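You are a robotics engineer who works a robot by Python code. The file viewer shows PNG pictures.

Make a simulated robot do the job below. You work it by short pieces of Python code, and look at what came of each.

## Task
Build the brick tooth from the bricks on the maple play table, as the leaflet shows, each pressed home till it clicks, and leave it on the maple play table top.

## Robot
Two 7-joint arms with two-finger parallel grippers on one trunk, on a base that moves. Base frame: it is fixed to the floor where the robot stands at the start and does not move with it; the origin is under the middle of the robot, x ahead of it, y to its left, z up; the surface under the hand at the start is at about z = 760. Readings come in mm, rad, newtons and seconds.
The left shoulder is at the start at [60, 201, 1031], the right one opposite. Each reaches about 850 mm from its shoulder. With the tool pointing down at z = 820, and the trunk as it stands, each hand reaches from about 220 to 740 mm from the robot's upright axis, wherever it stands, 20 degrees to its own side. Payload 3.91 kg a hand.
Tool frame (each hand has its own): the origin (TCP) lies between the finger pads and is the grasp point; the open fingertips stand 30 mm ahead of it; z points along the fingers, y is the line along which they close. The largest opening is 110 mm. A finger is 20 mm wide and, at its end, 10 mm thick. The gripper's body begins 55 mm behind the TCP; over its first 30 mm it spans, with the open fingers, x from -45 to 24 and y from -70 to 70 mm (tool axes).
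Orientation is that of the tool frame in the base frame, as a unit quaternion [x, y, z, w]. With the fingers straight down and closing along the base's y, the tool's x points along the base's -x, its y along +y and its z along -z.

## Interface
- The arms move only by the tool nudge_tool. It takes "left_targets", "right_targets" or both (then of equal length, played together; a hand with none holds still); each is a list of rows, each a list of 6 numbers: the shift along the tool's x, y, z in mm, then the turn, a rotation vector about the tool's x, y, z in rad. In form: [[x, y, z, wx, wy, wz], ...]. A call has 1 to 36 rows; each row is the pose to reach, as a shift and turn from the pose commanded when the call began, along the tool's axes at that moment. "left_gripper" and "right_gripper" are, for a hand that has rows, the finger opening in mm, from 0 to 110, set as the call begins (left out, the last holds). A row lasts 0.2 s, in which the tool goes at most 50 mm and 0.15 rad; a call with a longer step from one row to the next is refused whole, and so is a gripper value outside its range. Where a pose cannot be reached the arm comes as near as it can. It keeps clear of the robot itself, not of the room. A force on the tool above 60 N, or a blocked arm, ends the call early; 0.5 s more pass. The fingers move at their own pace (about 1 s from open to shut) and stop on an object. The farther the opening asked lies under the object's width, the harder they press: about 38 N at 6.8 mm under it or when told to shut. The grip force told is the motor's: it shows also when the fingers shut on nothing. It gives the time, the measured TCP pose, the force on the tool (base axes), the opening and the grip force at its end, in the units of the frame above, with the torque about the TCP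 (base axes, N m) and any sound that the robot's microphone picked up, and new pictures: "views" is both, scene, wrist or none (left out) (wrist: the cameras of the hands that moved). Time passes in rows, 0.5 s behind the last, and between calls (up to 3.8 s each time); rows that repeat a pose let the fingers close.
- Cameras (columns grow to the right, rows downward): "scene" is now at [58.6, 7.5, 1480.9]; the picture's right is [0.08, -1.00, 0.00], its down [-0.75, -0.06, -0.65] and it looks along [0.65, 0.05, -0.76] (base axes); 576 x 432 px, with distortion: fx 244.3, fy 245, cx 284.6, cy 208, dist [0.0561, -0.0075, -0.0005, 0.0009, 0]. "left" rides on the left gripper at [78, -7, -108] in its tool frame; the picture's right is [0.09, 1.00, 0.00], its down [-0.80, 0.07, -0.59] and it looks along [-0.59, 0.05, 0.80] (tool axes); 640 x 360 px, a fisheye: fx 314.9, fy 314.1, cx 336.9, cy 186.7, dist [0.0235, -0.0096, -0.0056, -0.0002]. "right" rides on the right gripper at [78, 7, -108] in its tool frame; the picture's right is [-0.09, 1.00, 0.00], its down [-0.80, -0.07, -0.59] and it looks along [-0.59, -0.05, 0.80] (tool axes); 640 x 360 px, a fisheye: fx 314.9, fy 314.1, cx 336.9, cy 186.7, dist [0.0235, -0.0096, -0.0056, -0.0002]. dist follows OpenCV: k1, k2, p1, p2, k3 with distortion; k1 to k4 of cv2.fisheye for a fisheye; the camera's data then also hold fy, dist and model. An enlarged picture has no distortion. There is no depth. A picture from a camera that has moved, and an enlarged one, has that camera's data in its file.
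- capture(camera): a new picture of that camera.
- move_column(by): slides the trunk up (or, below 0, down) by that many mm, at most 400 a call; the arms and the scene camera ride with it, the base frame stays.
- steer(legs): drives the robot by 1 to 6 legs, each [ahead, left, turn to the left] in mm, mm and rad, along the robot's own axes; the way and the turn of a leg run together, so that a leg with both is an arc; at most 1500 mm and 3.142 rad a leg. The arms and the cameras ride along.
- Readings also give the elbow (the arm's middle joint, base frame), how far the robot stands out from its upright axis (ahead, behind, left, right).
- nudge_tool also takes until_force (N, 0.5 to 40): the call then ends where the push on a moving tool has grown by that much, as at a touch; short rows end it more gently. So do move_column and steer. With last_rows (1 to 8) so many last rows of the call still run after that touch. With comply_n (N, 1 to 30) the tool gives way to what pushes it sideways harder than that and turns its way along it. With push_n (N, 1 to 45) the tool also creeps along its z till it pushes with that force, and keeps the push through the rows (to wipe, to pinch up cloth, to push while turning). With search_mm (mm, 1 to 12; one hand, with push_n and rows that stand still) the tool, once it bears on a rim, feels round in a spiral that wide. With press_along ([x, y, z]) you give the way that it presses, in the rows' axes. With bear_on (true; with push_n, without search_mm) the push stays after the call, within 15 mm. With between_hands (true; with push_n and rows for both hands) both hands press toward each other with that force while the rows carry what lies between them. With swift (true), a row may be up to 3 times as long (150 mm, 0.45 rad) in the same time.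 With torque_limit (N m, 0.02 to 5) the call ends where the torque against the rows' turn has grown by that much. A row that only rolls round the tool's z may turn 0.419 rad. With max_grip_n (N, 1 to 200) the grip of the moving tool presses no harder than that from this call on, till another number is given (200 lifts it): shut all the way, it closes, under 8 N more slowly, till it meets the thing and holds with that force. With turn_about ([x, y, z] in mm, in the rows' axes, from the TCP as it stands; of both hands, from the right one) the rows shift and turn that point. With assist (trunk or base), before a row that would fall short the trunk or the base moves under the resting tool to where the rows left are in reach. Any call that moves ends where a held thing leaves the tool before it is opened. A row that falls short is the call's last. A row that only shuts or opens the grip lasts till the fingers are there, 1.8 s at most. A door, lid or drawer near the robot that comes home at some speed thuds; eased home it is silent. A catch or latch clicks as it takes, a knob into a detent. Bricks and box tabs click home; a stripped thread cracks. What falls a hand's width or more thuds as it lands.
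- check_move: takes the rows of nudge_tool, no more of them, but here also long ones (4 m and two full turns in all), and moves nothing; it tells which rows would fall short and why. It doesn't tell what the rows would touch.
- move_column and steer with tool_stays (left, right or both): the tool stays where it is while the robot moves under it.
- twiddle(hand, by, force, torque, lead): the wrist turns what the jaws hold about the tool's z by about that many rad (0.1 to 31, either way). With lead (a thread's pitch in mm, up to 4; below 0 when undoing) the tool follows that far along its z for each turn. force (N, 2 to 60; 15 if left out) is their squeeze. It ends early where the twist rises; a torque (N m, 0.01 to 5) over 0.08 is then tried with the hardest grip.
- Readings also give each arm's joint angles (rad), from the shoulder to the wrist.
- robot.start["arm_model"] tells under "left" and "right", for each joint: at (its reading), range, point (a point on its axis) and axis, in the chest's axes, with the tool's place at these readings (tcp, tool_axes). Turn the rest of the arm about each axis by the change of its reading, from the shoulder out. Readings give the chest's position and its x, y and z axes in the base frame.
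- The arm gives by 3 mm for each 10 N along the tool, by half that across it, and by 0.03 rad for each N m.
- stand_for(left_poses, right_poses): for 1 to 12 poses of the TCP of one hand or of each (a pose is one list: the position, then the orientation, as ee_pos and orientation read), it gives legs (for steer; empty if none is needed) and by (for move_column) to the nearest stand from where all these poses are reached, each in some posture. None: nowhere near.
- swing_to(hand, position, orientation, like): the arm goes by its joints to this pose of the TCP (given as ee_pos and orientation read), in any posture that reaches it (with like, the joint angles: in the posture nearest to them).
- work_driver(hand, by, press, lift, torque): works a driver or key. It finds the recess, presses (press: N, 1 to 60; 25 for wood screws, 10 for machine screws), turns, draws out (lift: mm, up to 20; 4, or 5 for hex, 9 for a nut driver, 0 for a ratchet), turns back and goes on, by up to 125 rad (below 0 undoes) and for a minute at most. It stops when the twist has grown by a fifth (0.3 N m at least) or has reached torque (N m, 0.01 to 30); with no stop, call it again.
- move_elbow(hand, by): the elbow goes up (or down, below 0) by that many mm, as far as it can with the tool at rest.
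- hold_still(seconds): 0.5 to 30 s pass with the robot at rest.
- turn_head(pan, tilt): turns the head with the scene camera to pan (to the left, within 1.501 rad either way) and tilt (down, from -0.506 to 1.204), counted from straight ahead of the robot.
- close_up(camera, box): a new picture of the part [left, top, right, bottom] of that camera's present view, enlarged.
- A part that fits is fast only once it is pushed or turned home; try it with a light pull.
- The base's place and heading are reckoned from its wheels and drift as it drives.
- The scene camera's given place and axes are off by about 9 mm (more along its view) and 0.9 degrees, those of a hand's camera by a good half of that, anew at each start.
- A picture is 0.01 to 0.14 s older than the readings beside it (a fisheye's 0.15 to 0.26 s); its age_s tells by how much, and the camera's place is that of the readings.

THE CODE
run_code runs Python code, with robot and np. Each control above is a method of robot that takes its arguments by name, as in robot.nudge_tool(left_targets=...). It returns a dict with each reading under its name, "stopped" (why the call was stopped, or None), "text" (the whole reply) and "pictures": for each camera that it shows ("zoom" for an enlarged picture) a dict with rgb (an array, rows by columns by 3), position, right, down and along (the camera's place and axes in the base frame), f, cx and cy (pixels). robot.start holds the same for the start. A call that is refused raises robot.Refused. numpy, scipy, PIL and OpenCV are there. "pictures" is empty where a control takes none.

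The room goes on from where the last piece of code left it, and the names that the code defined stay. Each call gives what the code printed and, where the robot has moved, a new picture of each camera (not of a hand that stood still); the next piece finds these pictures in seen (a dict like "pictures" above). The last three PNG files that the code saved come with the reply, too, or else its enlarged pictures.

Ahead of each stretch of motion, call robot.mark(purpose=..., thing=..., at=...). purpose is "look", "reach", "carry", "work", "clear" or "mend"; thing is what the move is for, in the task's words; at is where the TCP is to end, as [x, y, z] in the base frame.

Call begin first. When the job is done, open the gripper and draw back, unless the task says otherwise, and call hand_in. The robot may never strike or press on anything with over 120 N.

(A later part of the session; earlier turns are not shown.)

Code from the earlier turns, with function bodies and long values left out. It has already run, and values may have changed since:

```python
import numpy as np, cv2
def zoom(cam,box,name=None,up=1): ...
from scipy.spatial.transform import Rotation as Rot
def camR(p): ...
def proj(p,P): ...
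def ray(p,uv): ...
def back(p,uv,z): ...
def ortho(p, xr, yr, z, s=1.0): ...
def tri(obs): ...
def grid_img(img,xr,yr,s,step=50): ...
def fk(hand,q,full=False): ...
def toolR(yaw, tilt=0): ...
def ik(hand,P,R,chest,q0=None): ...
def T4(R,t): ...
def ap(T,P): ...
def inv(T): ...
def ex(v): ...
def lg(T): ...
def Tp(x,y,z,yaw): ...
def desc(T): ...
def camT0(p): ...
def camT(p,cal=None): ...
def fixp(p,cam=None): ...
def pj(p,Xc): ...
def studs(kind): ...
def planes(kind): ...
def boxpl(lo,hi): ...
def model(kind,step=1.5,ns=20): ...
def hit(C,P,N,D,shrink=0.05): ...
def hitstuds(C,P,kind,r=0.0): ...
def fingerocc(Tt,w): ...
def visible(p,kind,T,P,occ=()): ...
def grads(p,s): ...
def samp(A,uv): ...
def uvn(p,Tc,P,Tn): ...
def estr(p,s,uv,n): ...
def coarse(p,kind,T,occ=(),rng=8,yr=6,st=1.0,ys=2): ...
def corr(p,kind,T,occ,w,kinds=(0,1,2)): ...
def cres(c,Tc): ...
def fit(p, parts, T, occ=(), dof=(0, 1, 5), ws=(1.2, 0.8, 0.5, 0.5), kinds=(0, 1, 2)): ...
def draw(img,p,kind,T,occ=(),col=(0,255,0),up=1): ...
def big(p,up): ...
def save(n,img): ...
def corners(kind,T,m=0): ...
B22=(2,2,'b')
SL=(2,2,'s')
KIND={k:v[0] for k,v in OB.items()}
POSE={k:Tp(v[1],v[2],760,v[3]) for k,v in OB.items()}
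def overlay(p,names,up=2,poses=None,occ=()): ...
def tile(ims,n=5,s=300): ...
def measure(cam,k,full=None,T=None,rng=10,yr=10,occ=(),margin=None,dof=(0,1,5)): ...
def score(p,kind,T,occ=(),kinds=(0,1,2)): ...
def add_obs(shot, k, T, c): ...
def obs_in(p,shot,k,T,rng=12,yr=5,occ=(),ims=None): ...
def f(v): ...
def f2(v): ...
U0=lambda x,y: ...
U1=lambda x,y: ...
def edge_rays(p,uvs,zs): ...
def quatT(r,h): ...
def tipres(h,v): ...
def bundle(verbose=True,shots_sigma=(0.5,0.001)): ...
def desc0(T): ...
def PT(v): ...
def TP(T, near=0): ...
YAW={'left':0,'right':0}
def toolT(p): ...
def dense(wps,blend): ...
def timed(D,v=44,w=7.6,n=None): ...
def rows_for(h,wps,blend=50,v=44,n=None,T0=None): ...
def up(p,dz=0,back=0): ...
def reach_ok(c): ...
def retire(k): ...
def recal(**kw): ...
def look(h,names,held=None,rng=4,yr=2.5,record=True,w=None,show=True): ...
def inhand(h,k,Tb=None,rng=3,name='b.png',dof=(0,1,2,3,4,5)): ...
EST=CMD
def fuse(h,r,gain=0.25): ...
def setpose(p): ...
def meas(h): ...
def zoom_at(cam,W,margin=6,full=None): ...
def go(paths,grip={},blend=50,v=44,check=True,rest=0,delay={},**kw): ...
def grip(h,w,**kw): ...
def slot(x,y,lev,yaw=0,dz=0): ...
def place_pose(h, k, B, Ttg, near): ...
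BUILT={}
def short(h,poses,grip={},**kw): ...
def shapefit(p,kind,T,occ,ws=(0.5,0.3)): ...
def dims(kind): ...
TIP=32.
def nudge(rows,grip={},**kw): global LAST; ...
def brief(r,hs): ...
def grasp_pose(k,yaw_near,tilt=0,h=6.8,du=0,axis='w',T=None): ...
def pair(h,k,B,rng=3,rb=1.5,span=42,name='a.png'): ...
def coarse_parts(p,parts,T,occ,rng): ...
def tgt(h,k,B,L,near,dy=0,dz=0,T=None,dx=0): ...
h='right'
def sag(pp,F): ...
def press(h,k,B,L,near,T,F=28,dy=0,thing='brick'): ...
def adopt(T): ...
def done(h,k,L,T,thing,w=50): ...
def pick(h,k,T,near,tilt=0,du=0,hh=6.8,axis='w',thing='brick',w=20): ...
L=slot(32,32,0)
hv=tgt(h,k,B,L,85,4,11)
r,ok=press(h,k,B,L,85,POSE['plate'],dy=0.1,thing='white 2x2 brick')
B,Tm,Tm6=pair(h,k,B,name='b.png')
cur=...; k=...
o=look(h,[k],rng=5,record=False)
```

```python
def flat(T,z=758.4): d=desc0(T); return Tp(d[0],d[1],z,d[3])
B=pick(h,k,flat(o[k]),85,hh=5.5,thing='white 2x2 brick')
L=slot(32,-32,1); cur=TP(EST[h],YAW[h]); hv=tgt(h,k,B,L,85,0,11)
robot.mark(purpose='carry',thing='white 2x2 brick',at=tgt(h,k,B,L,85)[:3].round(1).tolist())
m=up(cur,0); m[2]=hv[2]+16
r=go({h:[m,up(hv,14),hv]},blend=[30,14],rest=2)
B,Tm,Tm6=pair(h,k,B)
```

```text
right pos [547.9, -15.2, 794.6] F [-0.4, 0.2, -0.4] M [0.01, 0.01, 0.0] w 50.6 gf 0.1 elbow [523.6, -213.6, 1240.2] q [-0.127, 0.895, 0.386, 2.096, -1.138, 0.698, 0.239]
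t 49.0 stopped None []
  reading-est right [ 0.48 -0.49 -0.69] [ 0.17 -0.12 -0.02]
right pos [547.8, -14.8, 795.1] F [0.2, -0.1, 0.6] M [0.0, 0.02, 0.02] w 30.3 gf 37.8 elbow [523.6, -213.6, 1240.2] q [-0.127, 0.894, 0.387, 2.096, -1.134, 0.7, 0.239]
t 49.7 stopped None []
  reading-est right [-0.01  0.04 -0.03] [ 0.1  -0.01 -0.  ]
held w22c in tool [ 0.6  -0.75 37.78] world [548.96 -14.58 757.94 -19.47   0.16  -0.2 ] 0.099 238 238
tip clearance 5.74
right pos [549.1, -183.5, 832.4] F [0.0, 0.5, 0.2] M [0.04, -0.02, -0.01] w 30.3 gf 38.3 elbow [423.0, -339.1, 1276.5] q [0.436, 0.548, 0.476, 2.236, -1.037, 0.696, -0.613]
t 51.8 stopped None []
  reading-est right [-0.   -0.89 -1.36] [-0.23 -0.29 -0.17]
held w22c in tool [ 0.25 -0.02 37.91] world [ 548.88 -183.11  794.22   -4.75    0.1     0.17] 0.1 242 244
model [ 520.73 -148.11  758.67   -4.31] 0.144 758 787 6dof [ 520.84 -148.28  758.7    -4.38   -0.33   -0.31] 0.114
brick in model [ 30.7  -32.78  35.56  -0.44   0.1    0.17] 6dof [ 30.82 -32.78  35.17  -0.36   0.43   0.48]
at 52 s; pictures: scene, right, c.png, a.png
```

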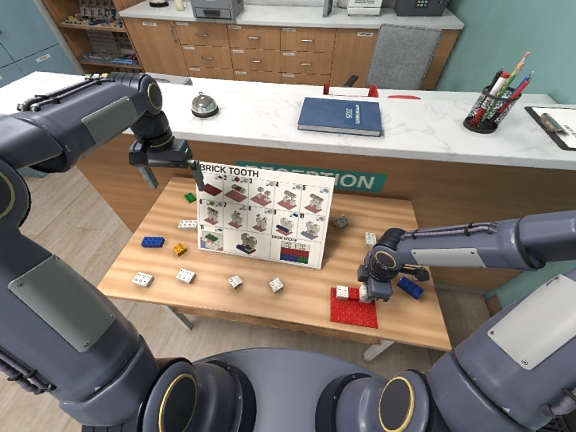

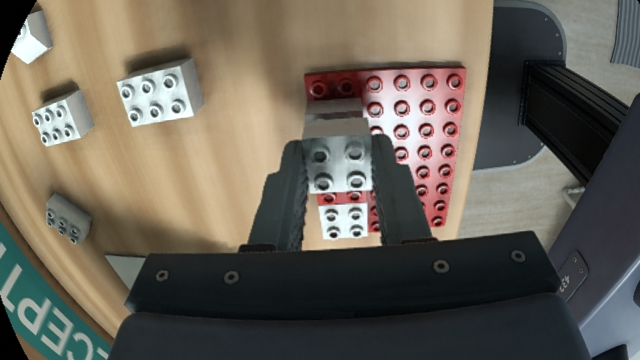

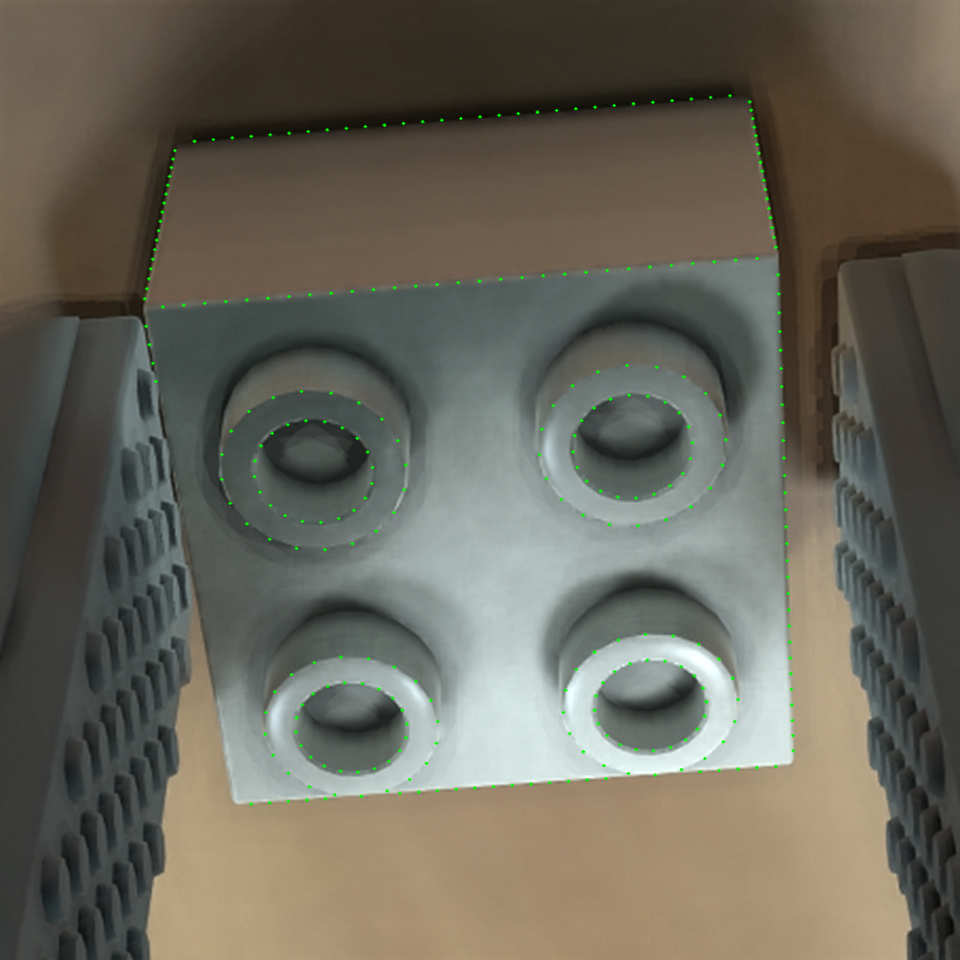

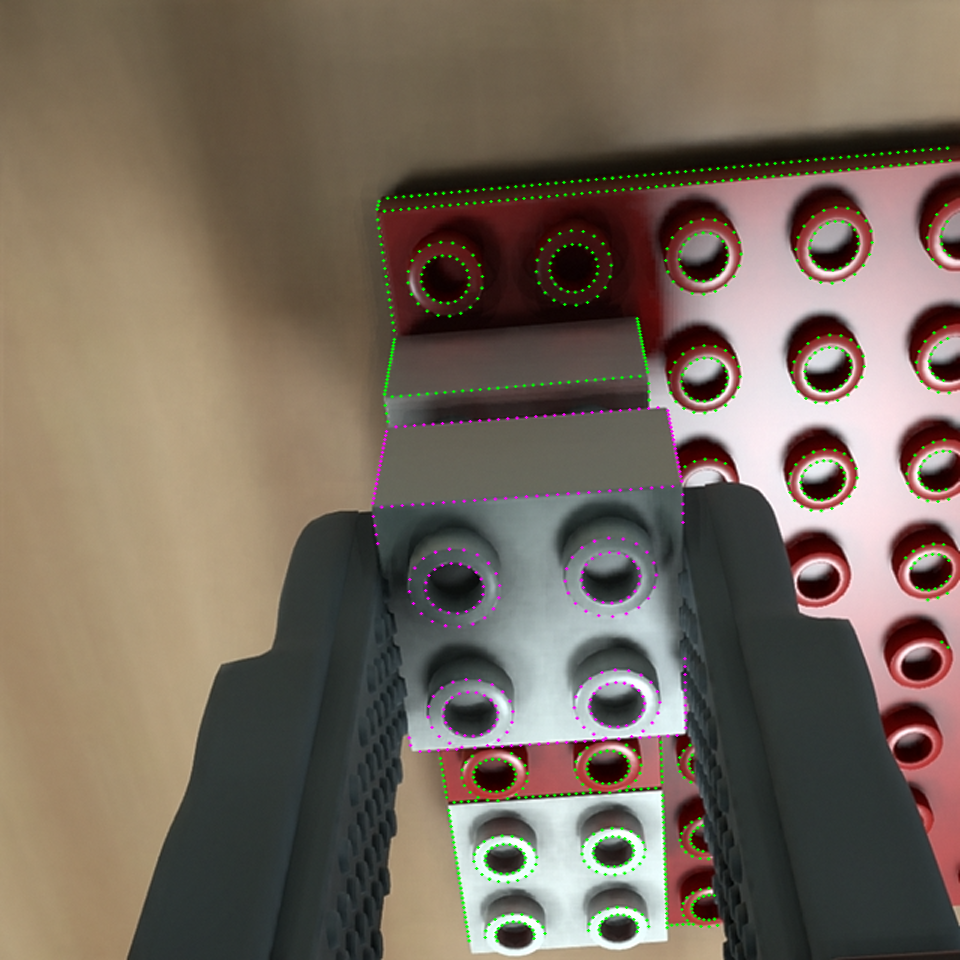

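```python
adopt(Tm)
r,ok=press(h,k,B,L,85,Tm6,dy=0,thing='white 2x2 brick')
B,Tm,Tm6=pair(h,k,B,name='b.png')
if ok:
    cur=done(h,k,L,Tm,'white 2x2 brick')
    k='w22d'; POSE[k][0,3]-=3; g=grasp_pose(k,60); print(g)
    robot.mark(purpose='reach',thing='white 2x2 brick',at=g[:3].round(1).tolist())
    r=go({h:[up(cur,38),up(g,55),up(g,32)]},blend=[22,30],rest=1)
    o=look(h,[k],rng=5)
```

```text
right pos [551.0, -183.0, 820.8] F [0.1, 0.7, -0.9] M [0.01, 0.0, -0.01] w 30.3 gf 38.0 elbow [431.1, -345.1, 1268.4] q [0.436, 0.581, 0.468, 2.236, -1.098, 0.686, -0.564]
t 54.1 stopped None ['heard: click']
  reading-est right [0.32 0.12 0.1 ] [-0.    0.04 -0.04]
held w22c in tool [ 0.27  0.   38.01] world [ 550.22 -182.49  783.11   -4.28    0.23   -0.02] 0.1 244 245
model [ 520.59 -148.37  758.99   -4.17] 0.135 599 614 6dof [ 520.58 -148.27  758.96   -4.16    0.03    0.18] 0.118
brick in model [ 32.04 -31.87  24.12  -0.11   0.23  -0.02] 6dof [ 32.04 -31.9   24.27  -0.12   0.19  -0.2 ]
right pos [550.5, -183.2, 821.3] F [0.7, 0.1, 0.0] M [0.01, -0.01, -0.02] w 50.3 gf 0.0 elbow [430.3, -342.4, 1268.7] q [0.438, 0.579, 0.468, 2.238, -1.098, 0.686, -0.565]
t 55.1 stopped None []
  reading-est right [-0.25 -0.1   0.48] [-0.11 -0.06 -0.03]
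[564.5   79.15 797.4   37.96   0.     0.  ]
right pos [563.9, 79.5, 828.6] F [1.3, -0.4, 0.4] M [0.02, 0.03, -0.01] w 50.3 gf 0.0 elbow [519.3, -146.5, 1249.2] q [-0.374, 0.956, 0.387, 1.855, -0.881, 0.82, 0.735]
t 57.5 stopped None []
  reading-est right [-0.39  0.3  -1.2 ] [ 0.31 -0.2  -0.08]
right12 w22d [564.21  77.9  755.09  38.04] was [564.5   79.15 758.6   37.96] 0.11 254 258 True
at 57 s; pictures: scene, right, b.png, a.png
```

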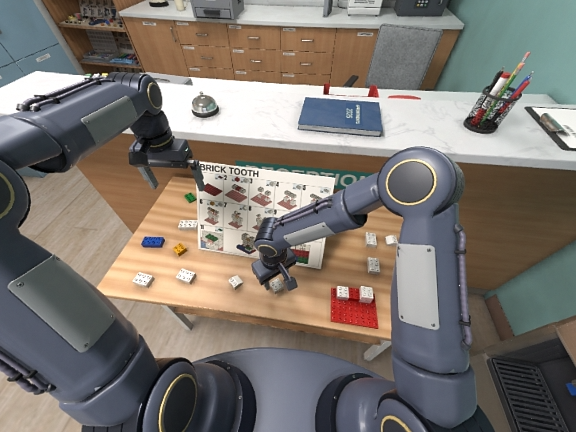

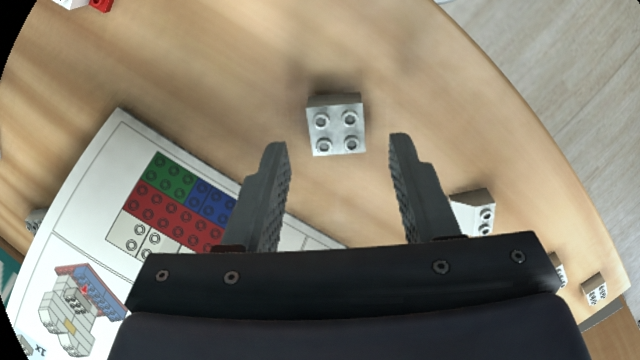

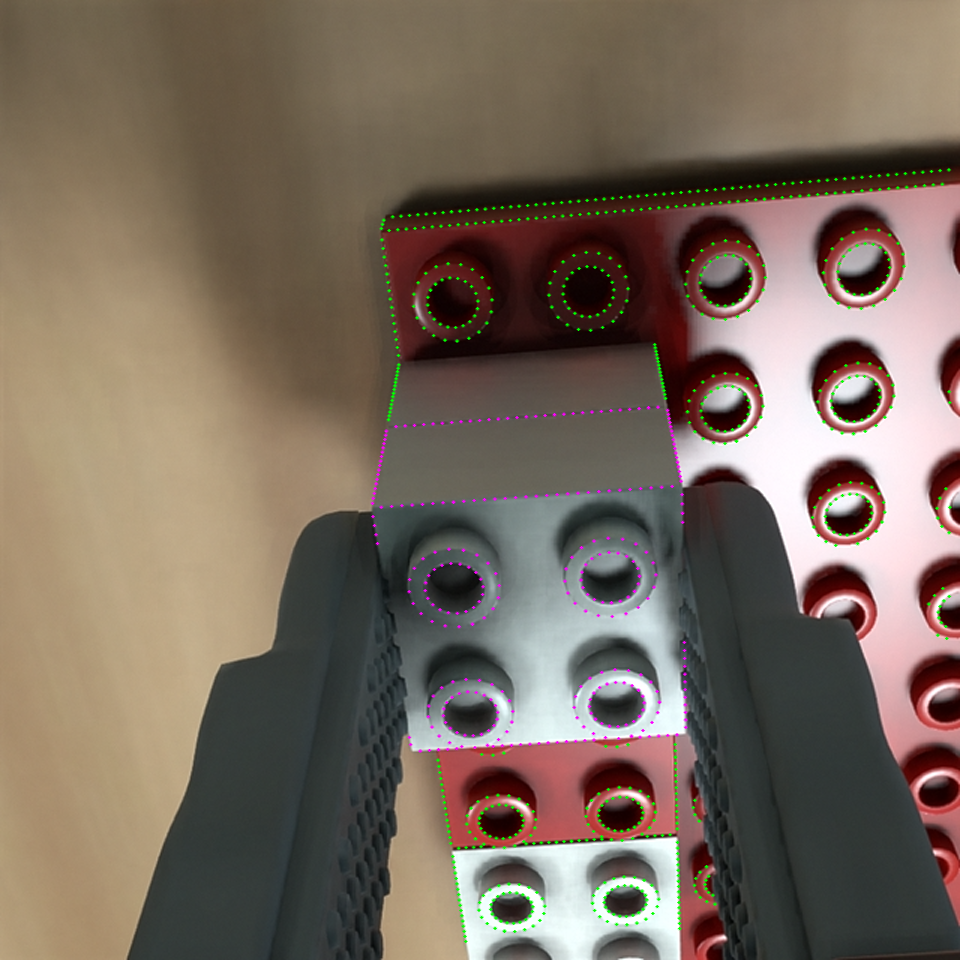

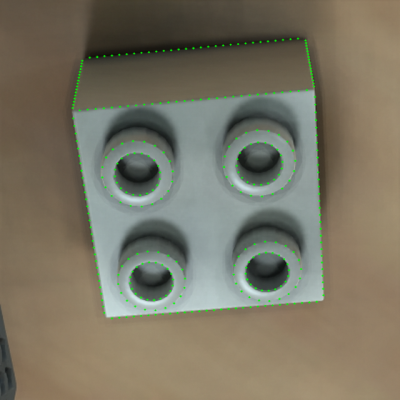

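```python
def carry(h,k,B,L,near,dy=0,thing='brick',via=(),clear=16,hover=11,first=None):
    cur=TP(EST[h],YAW[h]); hv=tgt(h,k,B,L,near,dy,hover)
    robot.mark(purpose='carry',thing=thing,at=tgt(h,k,B,L,near)[:3].round(1).tolist())
    m=up(cur,0); m[2]=max(hv[2]+clear,cur[2]+45)
    if first is not None: m=first
    go({h:[m]+list(via)+[up(hv,clear),hv]},blend=[32]+[60]*len(via)+[16],rest=2)
    return pair(h,k,B)
B=pick(h,k,flat(o[k]),60,hh=5.5,thing='white 2x2 brick')
L=slot(32,32,1)
B,Tm,Tm6=carry(h,k,B,L,85,thing='white 2x2 brick')
```

```text
right pos [563.8, 77.0, 794.9] F [0.2, 0.1, 0.5] M [0.0, 0.02, -0.01] w 50.3 gf 0.1 elbow [531.2, -131.0, 1229.6] q [-0.384, 1.026, 0.33, 1.859, -0.939, 0.74, 0.773]
t 58.6 stopped None []
  reading-est right [ 0.14 -0.57 -0.98] [ 0.3  -0.22 -0.16]
right pos [563.1, 77.6, 797.0] F [0.5, -0.1, 0.9] M [-0.01, -0.03, 0.01] w 30.6 gf 37.9 elbow [531.1, -131.1, 1232.5] q [-0.386, 1.028, 0.332, 1.857, -0.937, 0.742, 0.773]
t 59.6 stopped None []
  reading-est right [-0.59  0.44  0.22] [ 0.2  -0.13 -0.14]
held w22d in tool [-0.05  0.14 37.64] world [564.14  77.99 758.07  37.09   0.55   0.43] 0.11 236 240
tip clearance 5.53
right pos [553.5, -119.6, 833.3] F [-0.3, 0.1, 0.3] M [0.0, 0.01, 0.01] w 30.6 gf 37.6 elbow [459.5, -313.4, 1264.1] q [0.258, 0.649, 0.518, 2.203, -1.063, 0.759, -0.394]
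t 62.2 stopped None []
  reading-est right [-0.99 -0.76  0.78] [-0.45 -0.01  0.1 ]
held w22d in tool [-0.31  0.12 37.87] world [ 554.55 -118.7   794.67   85.83    0.19    0.45] 0.094 238 240
Traceback (most recent call last):
  File "code53", line 11, in <module>
    B,Tm,Tm6=carry(h,k,B,L,85,thing='white 2x2 brick')
             ~~~~~^^^^^^^^^^^^^^^^^^^^^^^^^^^^^^^^^^^^
  File "code53", line 8, in carry
    return pair(h,k,B)
  File "code45", line 9, in pair
    T,c=fit(p,parts,T,occ,dof=(0,1,2,5)); T6,c6=fit(p,parts,T,occ,dof=range(6),ws=(0.5,0.4))
        ~~~^^^^^^^^^^^^^^^^^^^^^^^^^^^^^
cv2.error: OpenCV(4.12.0) /io/opencv/modules/imgproc/src/imgwarp.cpp:1703: error: (-215:Assertion failed) !_map1.empty() in function 'remap'
at 62 s; pictures: scene, right, c.png
```

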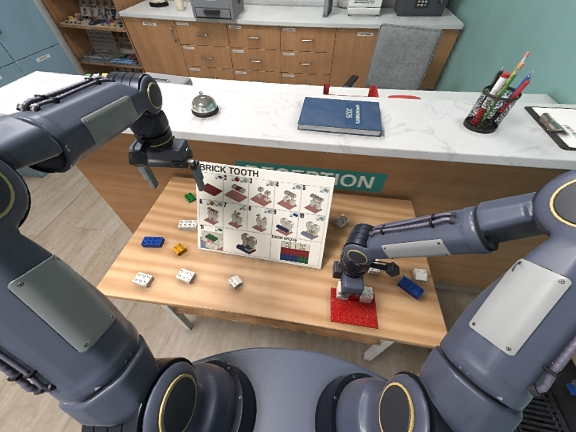

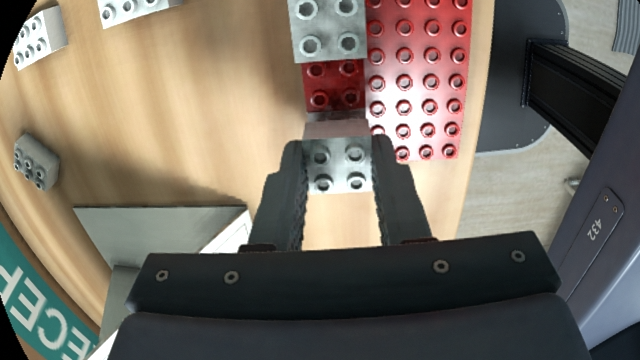

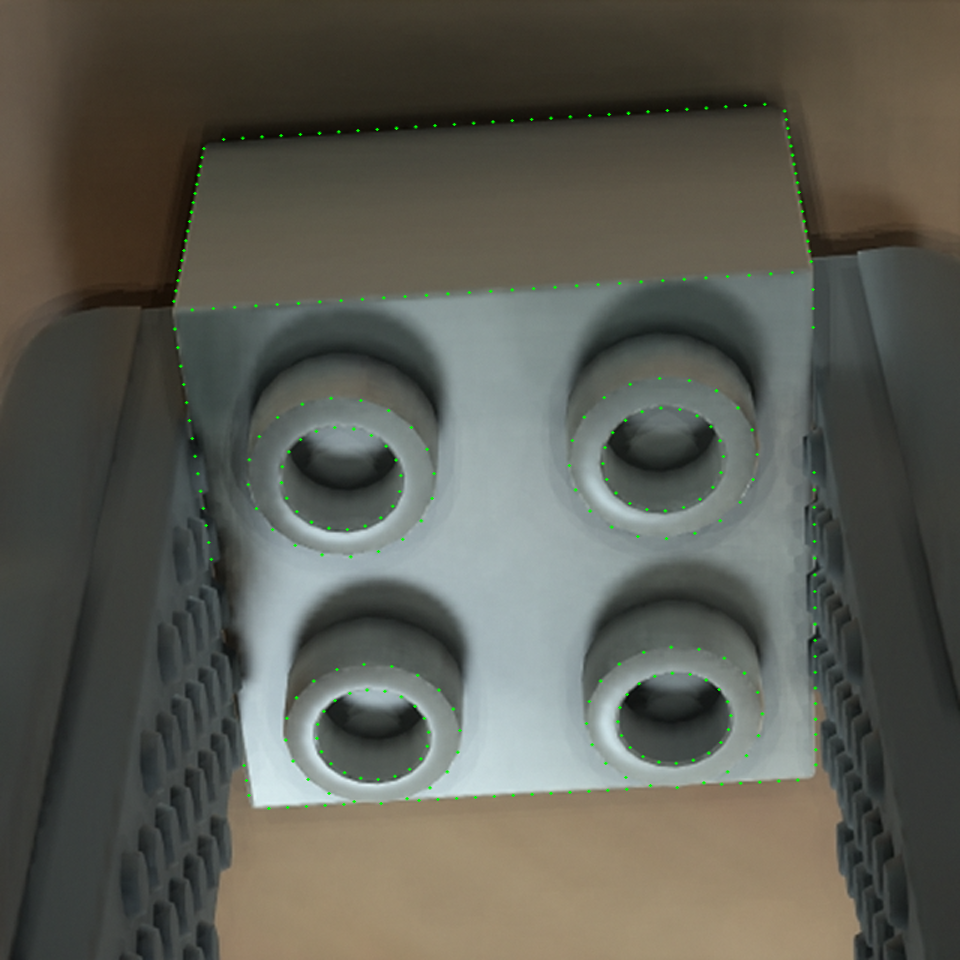

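```python
_samp=samp
def samp(A,uv):
    if uv.size==0: return np.zeros(uv.shape[:-1]+(A.shape[-1],),np.float32)
    return _samp(A,uv)
def inhand(h,k,Tb=None,rng=3,name='b.png',dof=(0,1,2,3,4,5)):
    Tt,full=meas(h); T=Tt@Tb
    w=31.5 if abs(Tb[1,1])>0.7 or KIND[k][0]==2 else KIND[k][0]*16-0.5
    occ=fingerocc(Tt,w)+[(POSE[j]@Tp(0,0,-0.3,0),planes(KIND[j]),KIND[j]) for j in BUILT if POSE[j][2,3]+10>T[2,3]]
    p=zoom_at(h,corners(KIND[k],T,rng+1),2,full)
    if rng>0: T=coarse(p,KIND[k],T,occ,rng,2,0.7,1)
    T,c=fit(p,KIND[k],T,occ,dof=(0,1,2,5)); T,c=fit(p,KIND[k],T,occ,dof=dof,ws=(0.6,0.4,0.3))
    B=inv(Tt)@T; print('held',k,'in tool',B[:3,3],'world',desc(T),round(c['rms'],3),len(c['P']),c['N'])
    if name: save(name,draw(big(p,1),p,KIND[k],T,occ,up=1))
    return B
B,Tm,Tm6=pair(h,k,B,span=52)
```

```text
held w22d in tool [-0.3   0.11 37.86] world [ 554.56 -118.72  794.68   85.8     0.2     0.42] 0.09 228 230
model [ 520.43 -148.75  758.27   -4.06] 0.169 999 1053 6dof [ 520.55 -148.92  758.69   -4.1    -0.26   -0.12] 0.128
brick in model [31.92 32.37 36.41 89.86  0.2   0.42] 6dof [31.93 32.48 35.91 89.89  0.09  0.68]
at 62 s; pictures: a.png
```

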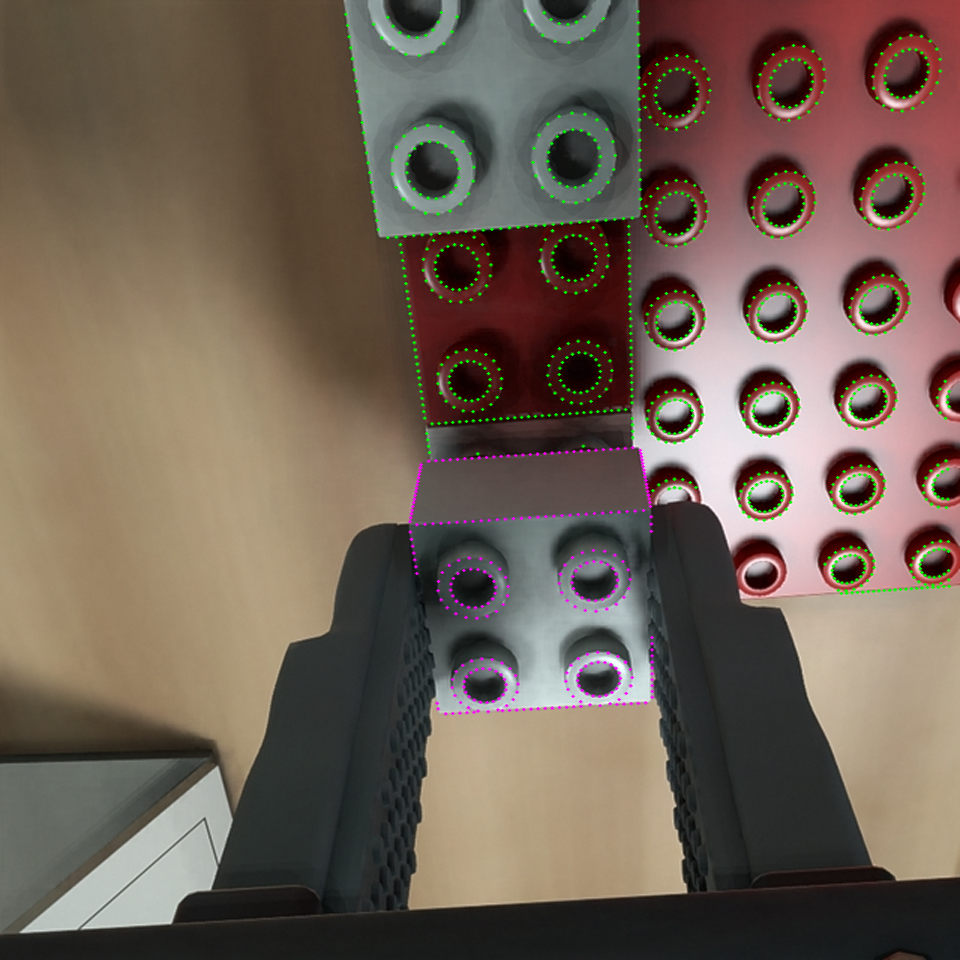

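```python
def place_pose(h,k,B,Ttg,near,lev=0.0):
    Tb=EST[h]@B; d=desc0(Tb); t=desc0(Ttg); cur=TP(EST[h],YAW[h])
    per={B22:90,SL:360}.get(KIND[k],180)
    dy=t[3]-d[3]; dy=(cur[3]+dy-near+per/2)%per-per/2+near-cur[3]
    R=Rot.from_euler('z',dy,degrees=True).as_matrix()
    w=np.cross(R@Tb[:3,2],Ttg[:3,2]); R=Rot.from_rotvec(lev*w).as_matrix()@R
    return TP(T4(R@EST[h][:3,:3],t[:3]+R@(cur[:3]-d[:3])),near)
def tgt(h,k,B,L,near,dy=0,dz=0,T=None,dx=0): return place_pose(h,k,B,(POSE['plate'] if T is None else T)@Tp(dx,dy,dz,0)@L,near,0.0 if T is None else 0.6)
adopt(Tm)
r,ok=press(h,k,B,L,85,Tm6,dy=0,thing='white 2x2 brick')
B,Tm,Tm6=pair(h,k,B,name='b.png')
if ok:
    cur=done(h,k,L,Tm,'white 2x2 brick')
    k='w23a'; POSE[k][0,3]-=2; g=grasp_pose(k,0,du=7); print(g)
    robot.mark(purpose='reach',thing='white 2x3 brick',at=g[:3].round(1).tolist())
    r=go({h:[up(cur,42),up(g,60),up(g,32)]},blend=[22,30],rest=1)
    o=look(h,[k],rng=5)
```

```text
right pos [554.6, -119.7, 821.7] F [0.1, -0.1, 1.4] M [-0.03, -0.01, 0.01] w 30.6 gf 37.7 elbow [468.4, -312.0, 1261.5] q [0.244, 0.675, 0.482, 2.208, -1.119, 0.726, -0.353]
t 64.7 stopped None ['heard: click']
  reading-est right [-0.27  0.32  1.18] [-0.27 -0.08  0.16]
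held w22d in tool [-0.35 -0.01 38.08] world [ 554.66 -119.08  782.97   85.83    0.15   -0.1 ] 0.09 229 230
model [ 520.43 -149.    758.63   -3.98] 0.147 586 604 6dof [ 520.45 -149.05  758.75   -4.     -0.05   -0.02] 0.104
brick in model [32.08 32.23 24.34 89.81  0.15 -0.1 ] 6dof [32.06 32.27 24.2  89.83  0.13 -0.05]
right pos [554.3, -119.7, 821.2] F [0.4, 0.1, 0.7] M [0.03, 0.03, 0.02] w 50.7 gf 0.1 elbow [469.6, -310.8, 1261.1] q [0.244, 0.679, 0.482, 2.208, -1.121, 0.726, -0.349]
t 65.4 stopped None []
  reading-est right [-0.5   0.22  0.42] [-0.31 -0.05  0.17]
[ 646.3  -226.15  797.4    -4.56    0.      0.  ]
right pos [646.5, -226.7, 828.9] F [0.4, -0.4, 0.9] M [0.0, 0.0, -0.02] w 50.7 gf 0.2 elbow [454.9, -320.3, 1264.5] q [0.297, 0.635, 0.216, 1.876, -0.738, 0.738, 0.531]
t 69.1 stopped None []
  reading-est right [-0.28 -0.81 -0.2 ] [-0.2   0.02 -0.28]
right13 w23a [ 653.89 -227.35  757.12   -4.76] was [ 653.28 -226.71  758.6    -4.56] 0.08 354 358 True
at 69 s; pictures: scene, right, b.png, a.png
```

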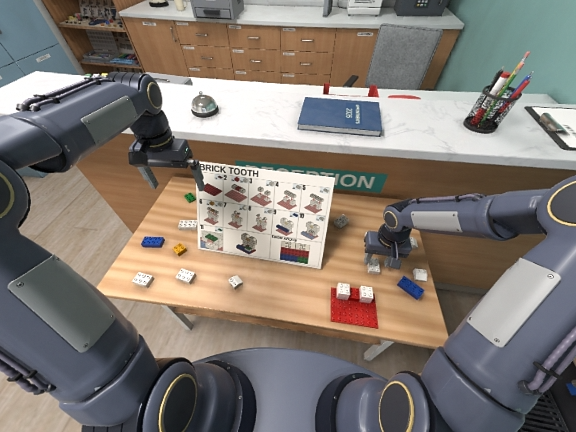

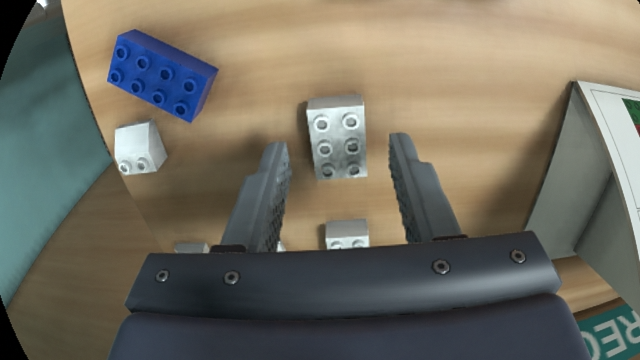

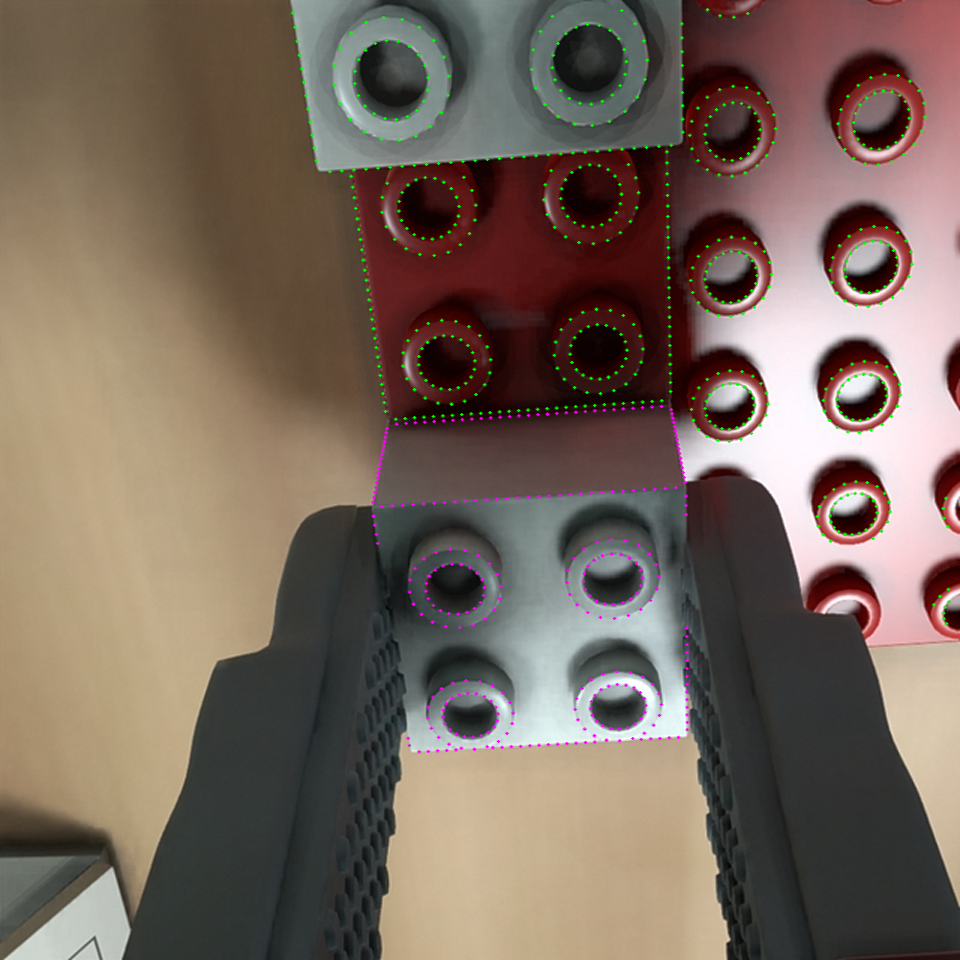

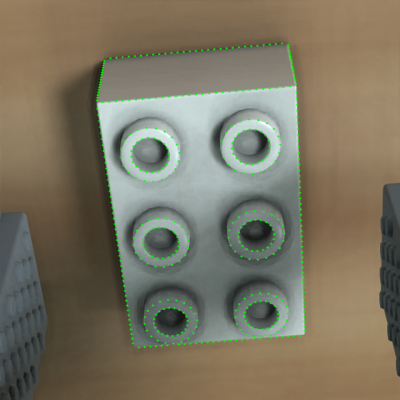

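```python
B=pick(h,k,flat(o[k]),0,du=7,hh=5.5,thing='white 2x3 brick')
L=slot(32,-24,2,90)
B,Tm,Tm6=carry(h,k,B,L,85,thing='white 2x3 brick')
```

```text
right pos [646.0, -227.3, 796.3] F [0.0, 0.6, -0.2] M [-0.04, 0.01, 0.02] w 50.7 gf 0.1 elbow [473.2, -322.7, 1247.7] q [0.29, 0.716, 0.166, 1.869, -0.787, 0.66, 0.574]
t 70.1 stopped None []
  reading-est right [-0.35 -0.81  0.07] [-0.26 -0.06 -0.02]
right pos [646.8, -227.0, 795.7] F [-0.2, 0.7, -0.7] M [0.0, 0.01, 0.01] w 30.5 gf 37.5 elbow [475.7, -317.4, 1249.3] q [0.276, 0.717, 0.159, 1.869, -0.794, 0.663, 0.586]
t 71.1 stopped None []
  reading-est right [ 0.63  0.19 -0.07] [ 0.33 -0.02  0.05]
held w23a in tool [-7.36 -0.1  38.23] world [ 654.32 -227.64  757.67   -5.67    0.12    0.14] 0.091 328 330
tip clearance 6.19
right pos [550.1, -183.1, 851.2] F [-0.4, 0.1, -0.4] M [0.01, 0.01, 0.0] w 30.5 gf 37.7 elbow [405.5, -343.6, 1283.6] q [0.468, 0.494, 0.548, 2.231, -0.97, 0.754, -0.675]
t 74.9 stopped None []
  reading-est right [-0.37  0.24 -0.3 ] [-0.07 -0.   -0.17]
held w23a in tool [-7.57 -0.02 38.43] world [ 550.51 -174.89  813.62   86.13    0.09    0.44] 0.086 330 330
model [ 520.62 -148.81  758.78   -4.3 ] 0.139 695 732 6dof [ 520.64 -148.84  758.79   -4.31   -0.04   -0.05] 0.113
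brick in model [ 31.76 -23.76  54.84  90.43   0.09   0.44] 6dof [ 31.78 -23.78  54.79  90.44   0.04   0.47]
at 75 s; pictures: scene, right, c.png, a.png
```

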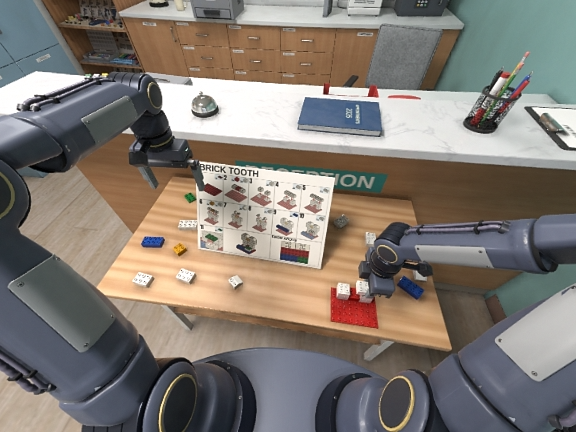

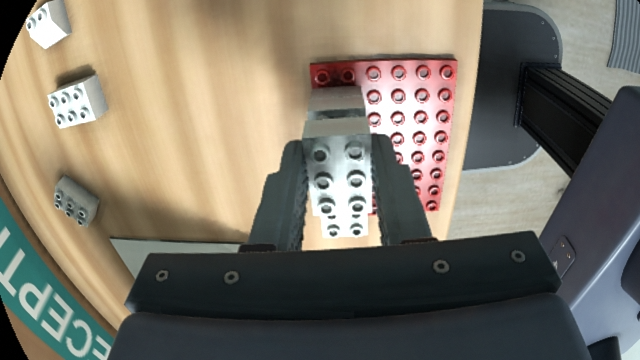

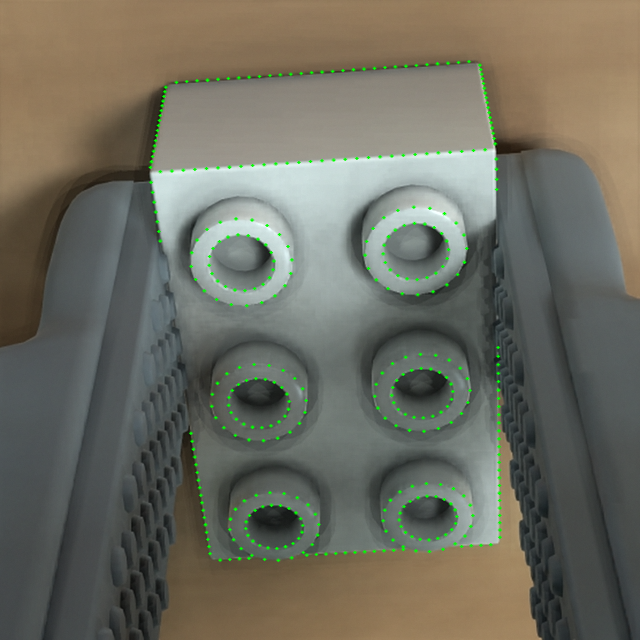

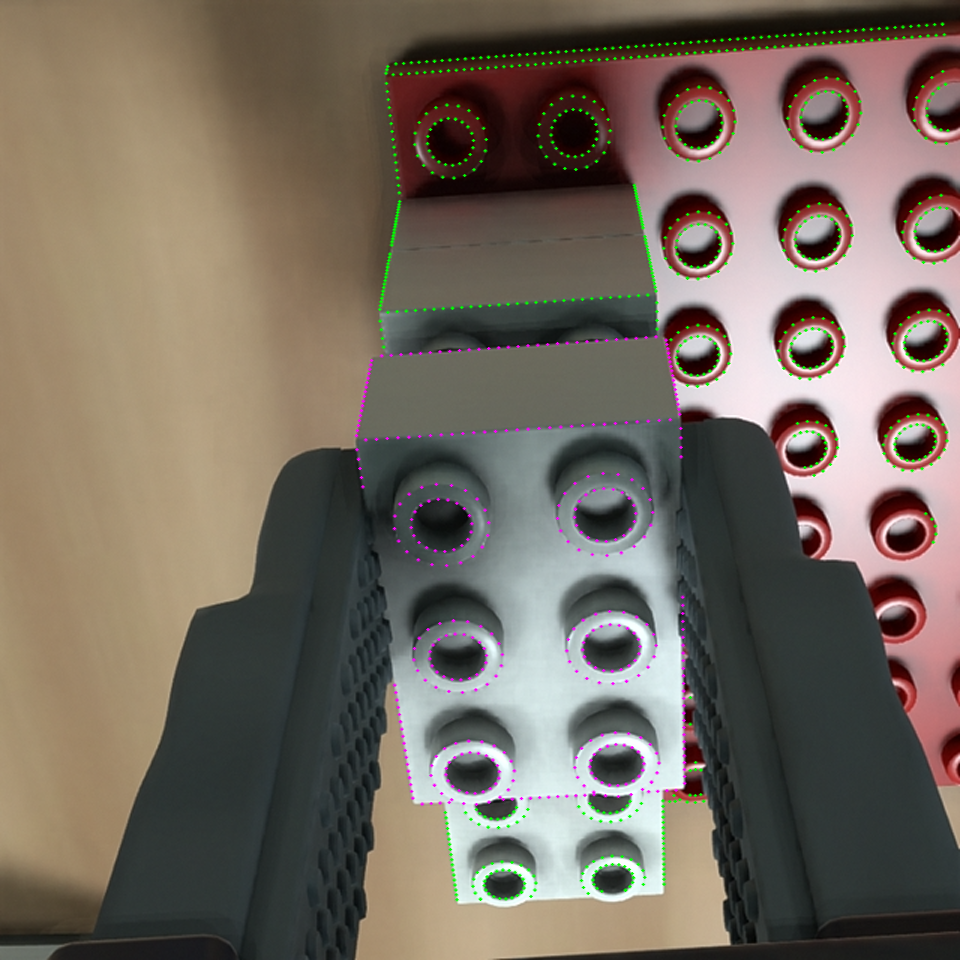

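```python
adopt(Tm)
r,ok=press(h,k,B,L,85,Tm6,dy=0,thing='white 2x3 brick')
B,Tm,Tm6=pair(h,k,B,name='b.png')
if ok:
    cur=done(h,k,L,Tm,'white 2x3 brick')
    k='w23b'; g=grasp_pose(k,0,-12,du=-9); print(g)
    robot.mark(purpose='reach',thing='white 2x3 brick',at=g[:3].round(1).tolist())
    r=go({h:[up(cur,40),up(g,10,55),up(g,0,34)]},blend=[22,30],rest=1)
    o=look(h,[k],rng=5)
```

```text
right pos [550.8, -182.2, 841.4] F [-0.4, -0.8, 1.4] M [0.0, 0.09, 0.02] w 30.5 gf 38.1 elbow [411.5, -342.0, 1278.6] q [0.454, 0.522, 0.517, 2.238, -1.018, 0.723, -0.63]
t 77.2 stopped None ['heard: click']
  reading-est right [0.45 0.95 0.93] [ 0.03 -0.13 -0.06]
held w23a in tool [-7.66 -0.09 38.51] world [ 550.92 -174.78  802.31   85.67   -0.05   -0.04] 0.083 322 330
model [ 520.58 -148.78  758.94   -4.13] 0.14 574 606 6dof [ 520.54 -148.83  758.97   -4.09    0.11   -0.13] 0.11
brick in model [ 32.12 -23.75  43.37  89.79  -0.05  -0.04] 6dof [ 32.08 -23.81  43.34  89.76  -0.17  -0.15]
right pos [550.5, -182.2, 840.9] F [-0.6, 0.9, -0.2] M [0.03, 0.0, 0.03] w 50.6 gf 0.0 elbow [417.5, -340.8, 1281.1] q [0.454, 0.524, 0.513, 2.238, -1.019, 0.721, -0.628]
t 78.0 stopped None []
  reading-est right [0.09 0.71 0.19] [-0.01 -0.1   0.01]
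[ 756.77 -234.81  798.78   -4.58  -12.      0.  ]
right pos [748.6, -235.3, 830.6] F [0.2, -0.4, 0.2] M [0.05, 0.0, 0.02] w 50.6 gf 0.0 elbow [486.7, -309.0, 1245.3] q [0.241, 0.754, 0.166, 1.632, -0.789, 0.641, 0.522]
t 81.6 stopped None []
  reading-est right [-0.17 -1.09 -1.04] [-0.08 -0.15 -0.21]
right14 w23b [ 754.63 -234.46  756.15   -4.74] was [ 754.43 -234.62  758.6    -4.58] 0.08 351 354 True
at 82 s; pictures: scene, right, b.png, a.png
```

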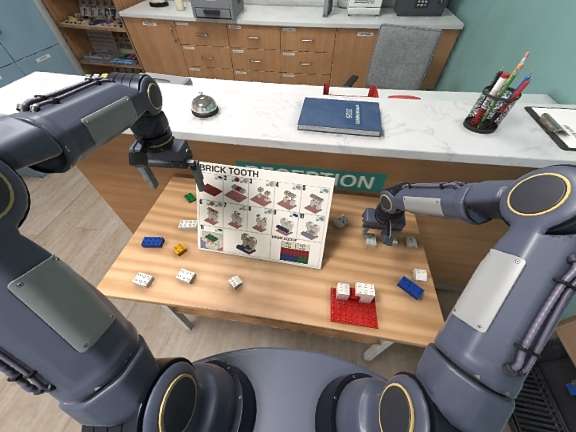

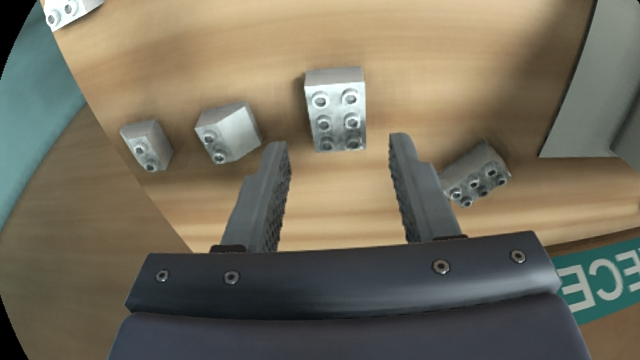

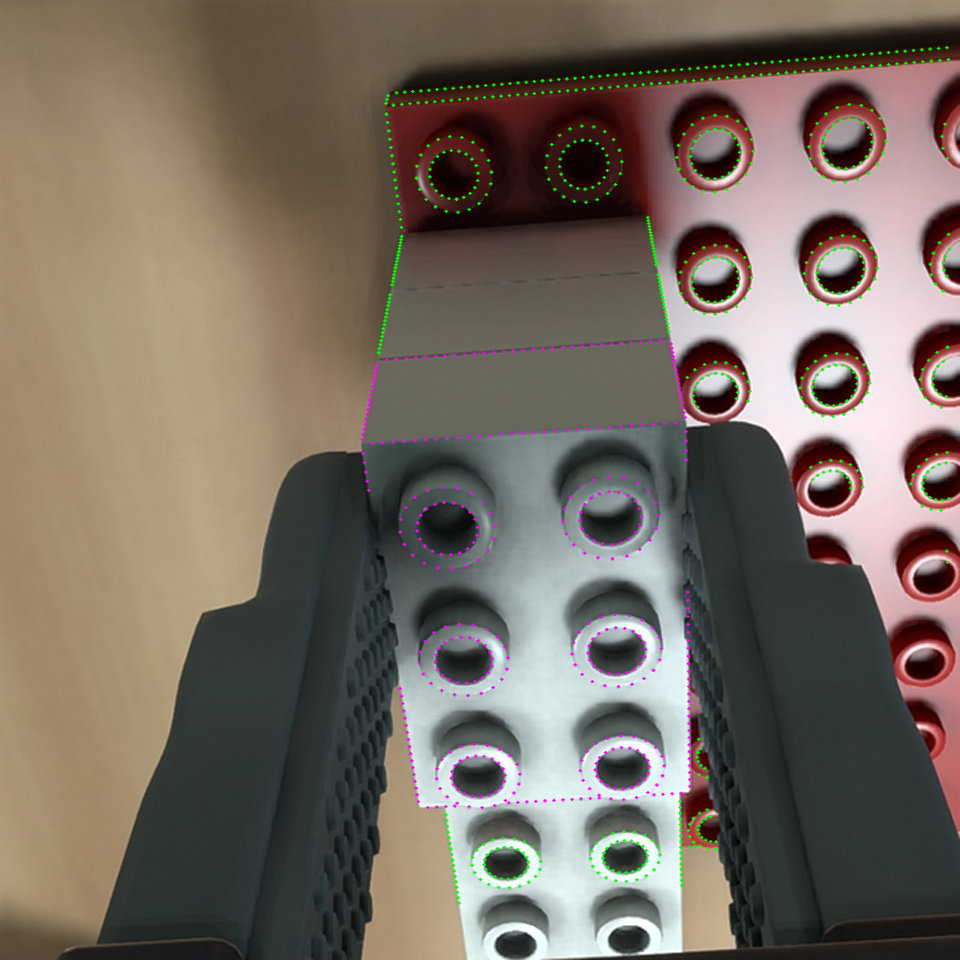

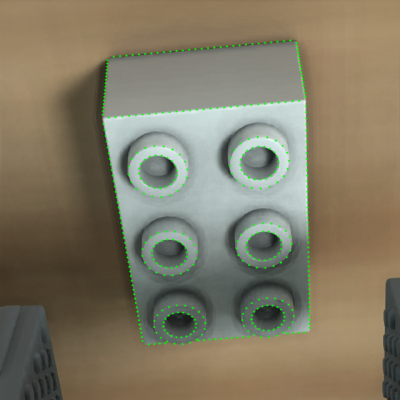

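```python
B=pick(h,k,flat(o[k]),0,tilt=-12,du=-9,hh=4.5,thing='white 2x3 brick')
L=slot(32,24,2,90)
B,Tm,Tm6=carry(h,k,B,L,85,dy=4,thing='white 2x3 brick',clear=26,first=up(TP(EST[h],YAW[h]),0,70))
```

```text
right pos [755.8, -235.0, 795.7] F [-0.4, 0.1, -0.7] M [0.0, -0.01, 0.0] w 50.6 gf 0.1 elbow [510.0, -304.2, 1224.6] q [0.234, 0.841, 0.122, 1.597, -0.819, 0.576, 0.555]
t 82.9 stopped None []
  reading-est right [-0.12 -0.5  -0.78] [-0.01 -0.09  0.14]
right pos [755.7, -235.1, 796.1] F [0.2, -0.5, -0.4] M [0.04, 0.02, 0.0] w 30.6 gf 38.2 elbow [506.5, -306.7, 1221.9] q [0.234, 0.841, 0.124, 1.597, -0.819, 0.578, 0.555]
t 83.8 stopped None []
  reading-est right [-0.22 -0.48 -0.22] [-0.01 -0.05  0.11]
held w23b in tool [ 9.89  0.02 36.32] world [ 754.79 -234.7   758.44   -4.6     0.05    0.11] 0.092 317 320
tip clearance 4.2
right pos [555.5, -121.3, 850.7] F [0.6, 0.9, -0.2] M [-0.01, 0.03, -0.01] w 30.5 gf 38.3 elbow [427.1, -348.6, 1272.6] q [0.478, 0.569, 0.635, 2.227, -0.878, 0.63, -0.649]
t 87.5 stopped None []
  reading-est right [ 0.48 -0.24 -0.91] [-0.12  0.16 -0.03]
held w23b in tool [ 9.75  0.01 36.47] world [ 554.64 -123.07  813.56   85.85    0.03    0.14] 0.062 316 319
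model [ 520.1  -148.65  758.85   -4.23] 0.161 771 807 6dof [ 520.08 -148.52  758.68   -4.19    0.03    0.06] 0.113
brick in model [32.56 28.06 54.71 90.07  0.03  0.14] 6dof [32.58 27.97 54.87 90.04  0.1   0.11]
at 88 s; pictures: scene, right, c.png, a.png
```

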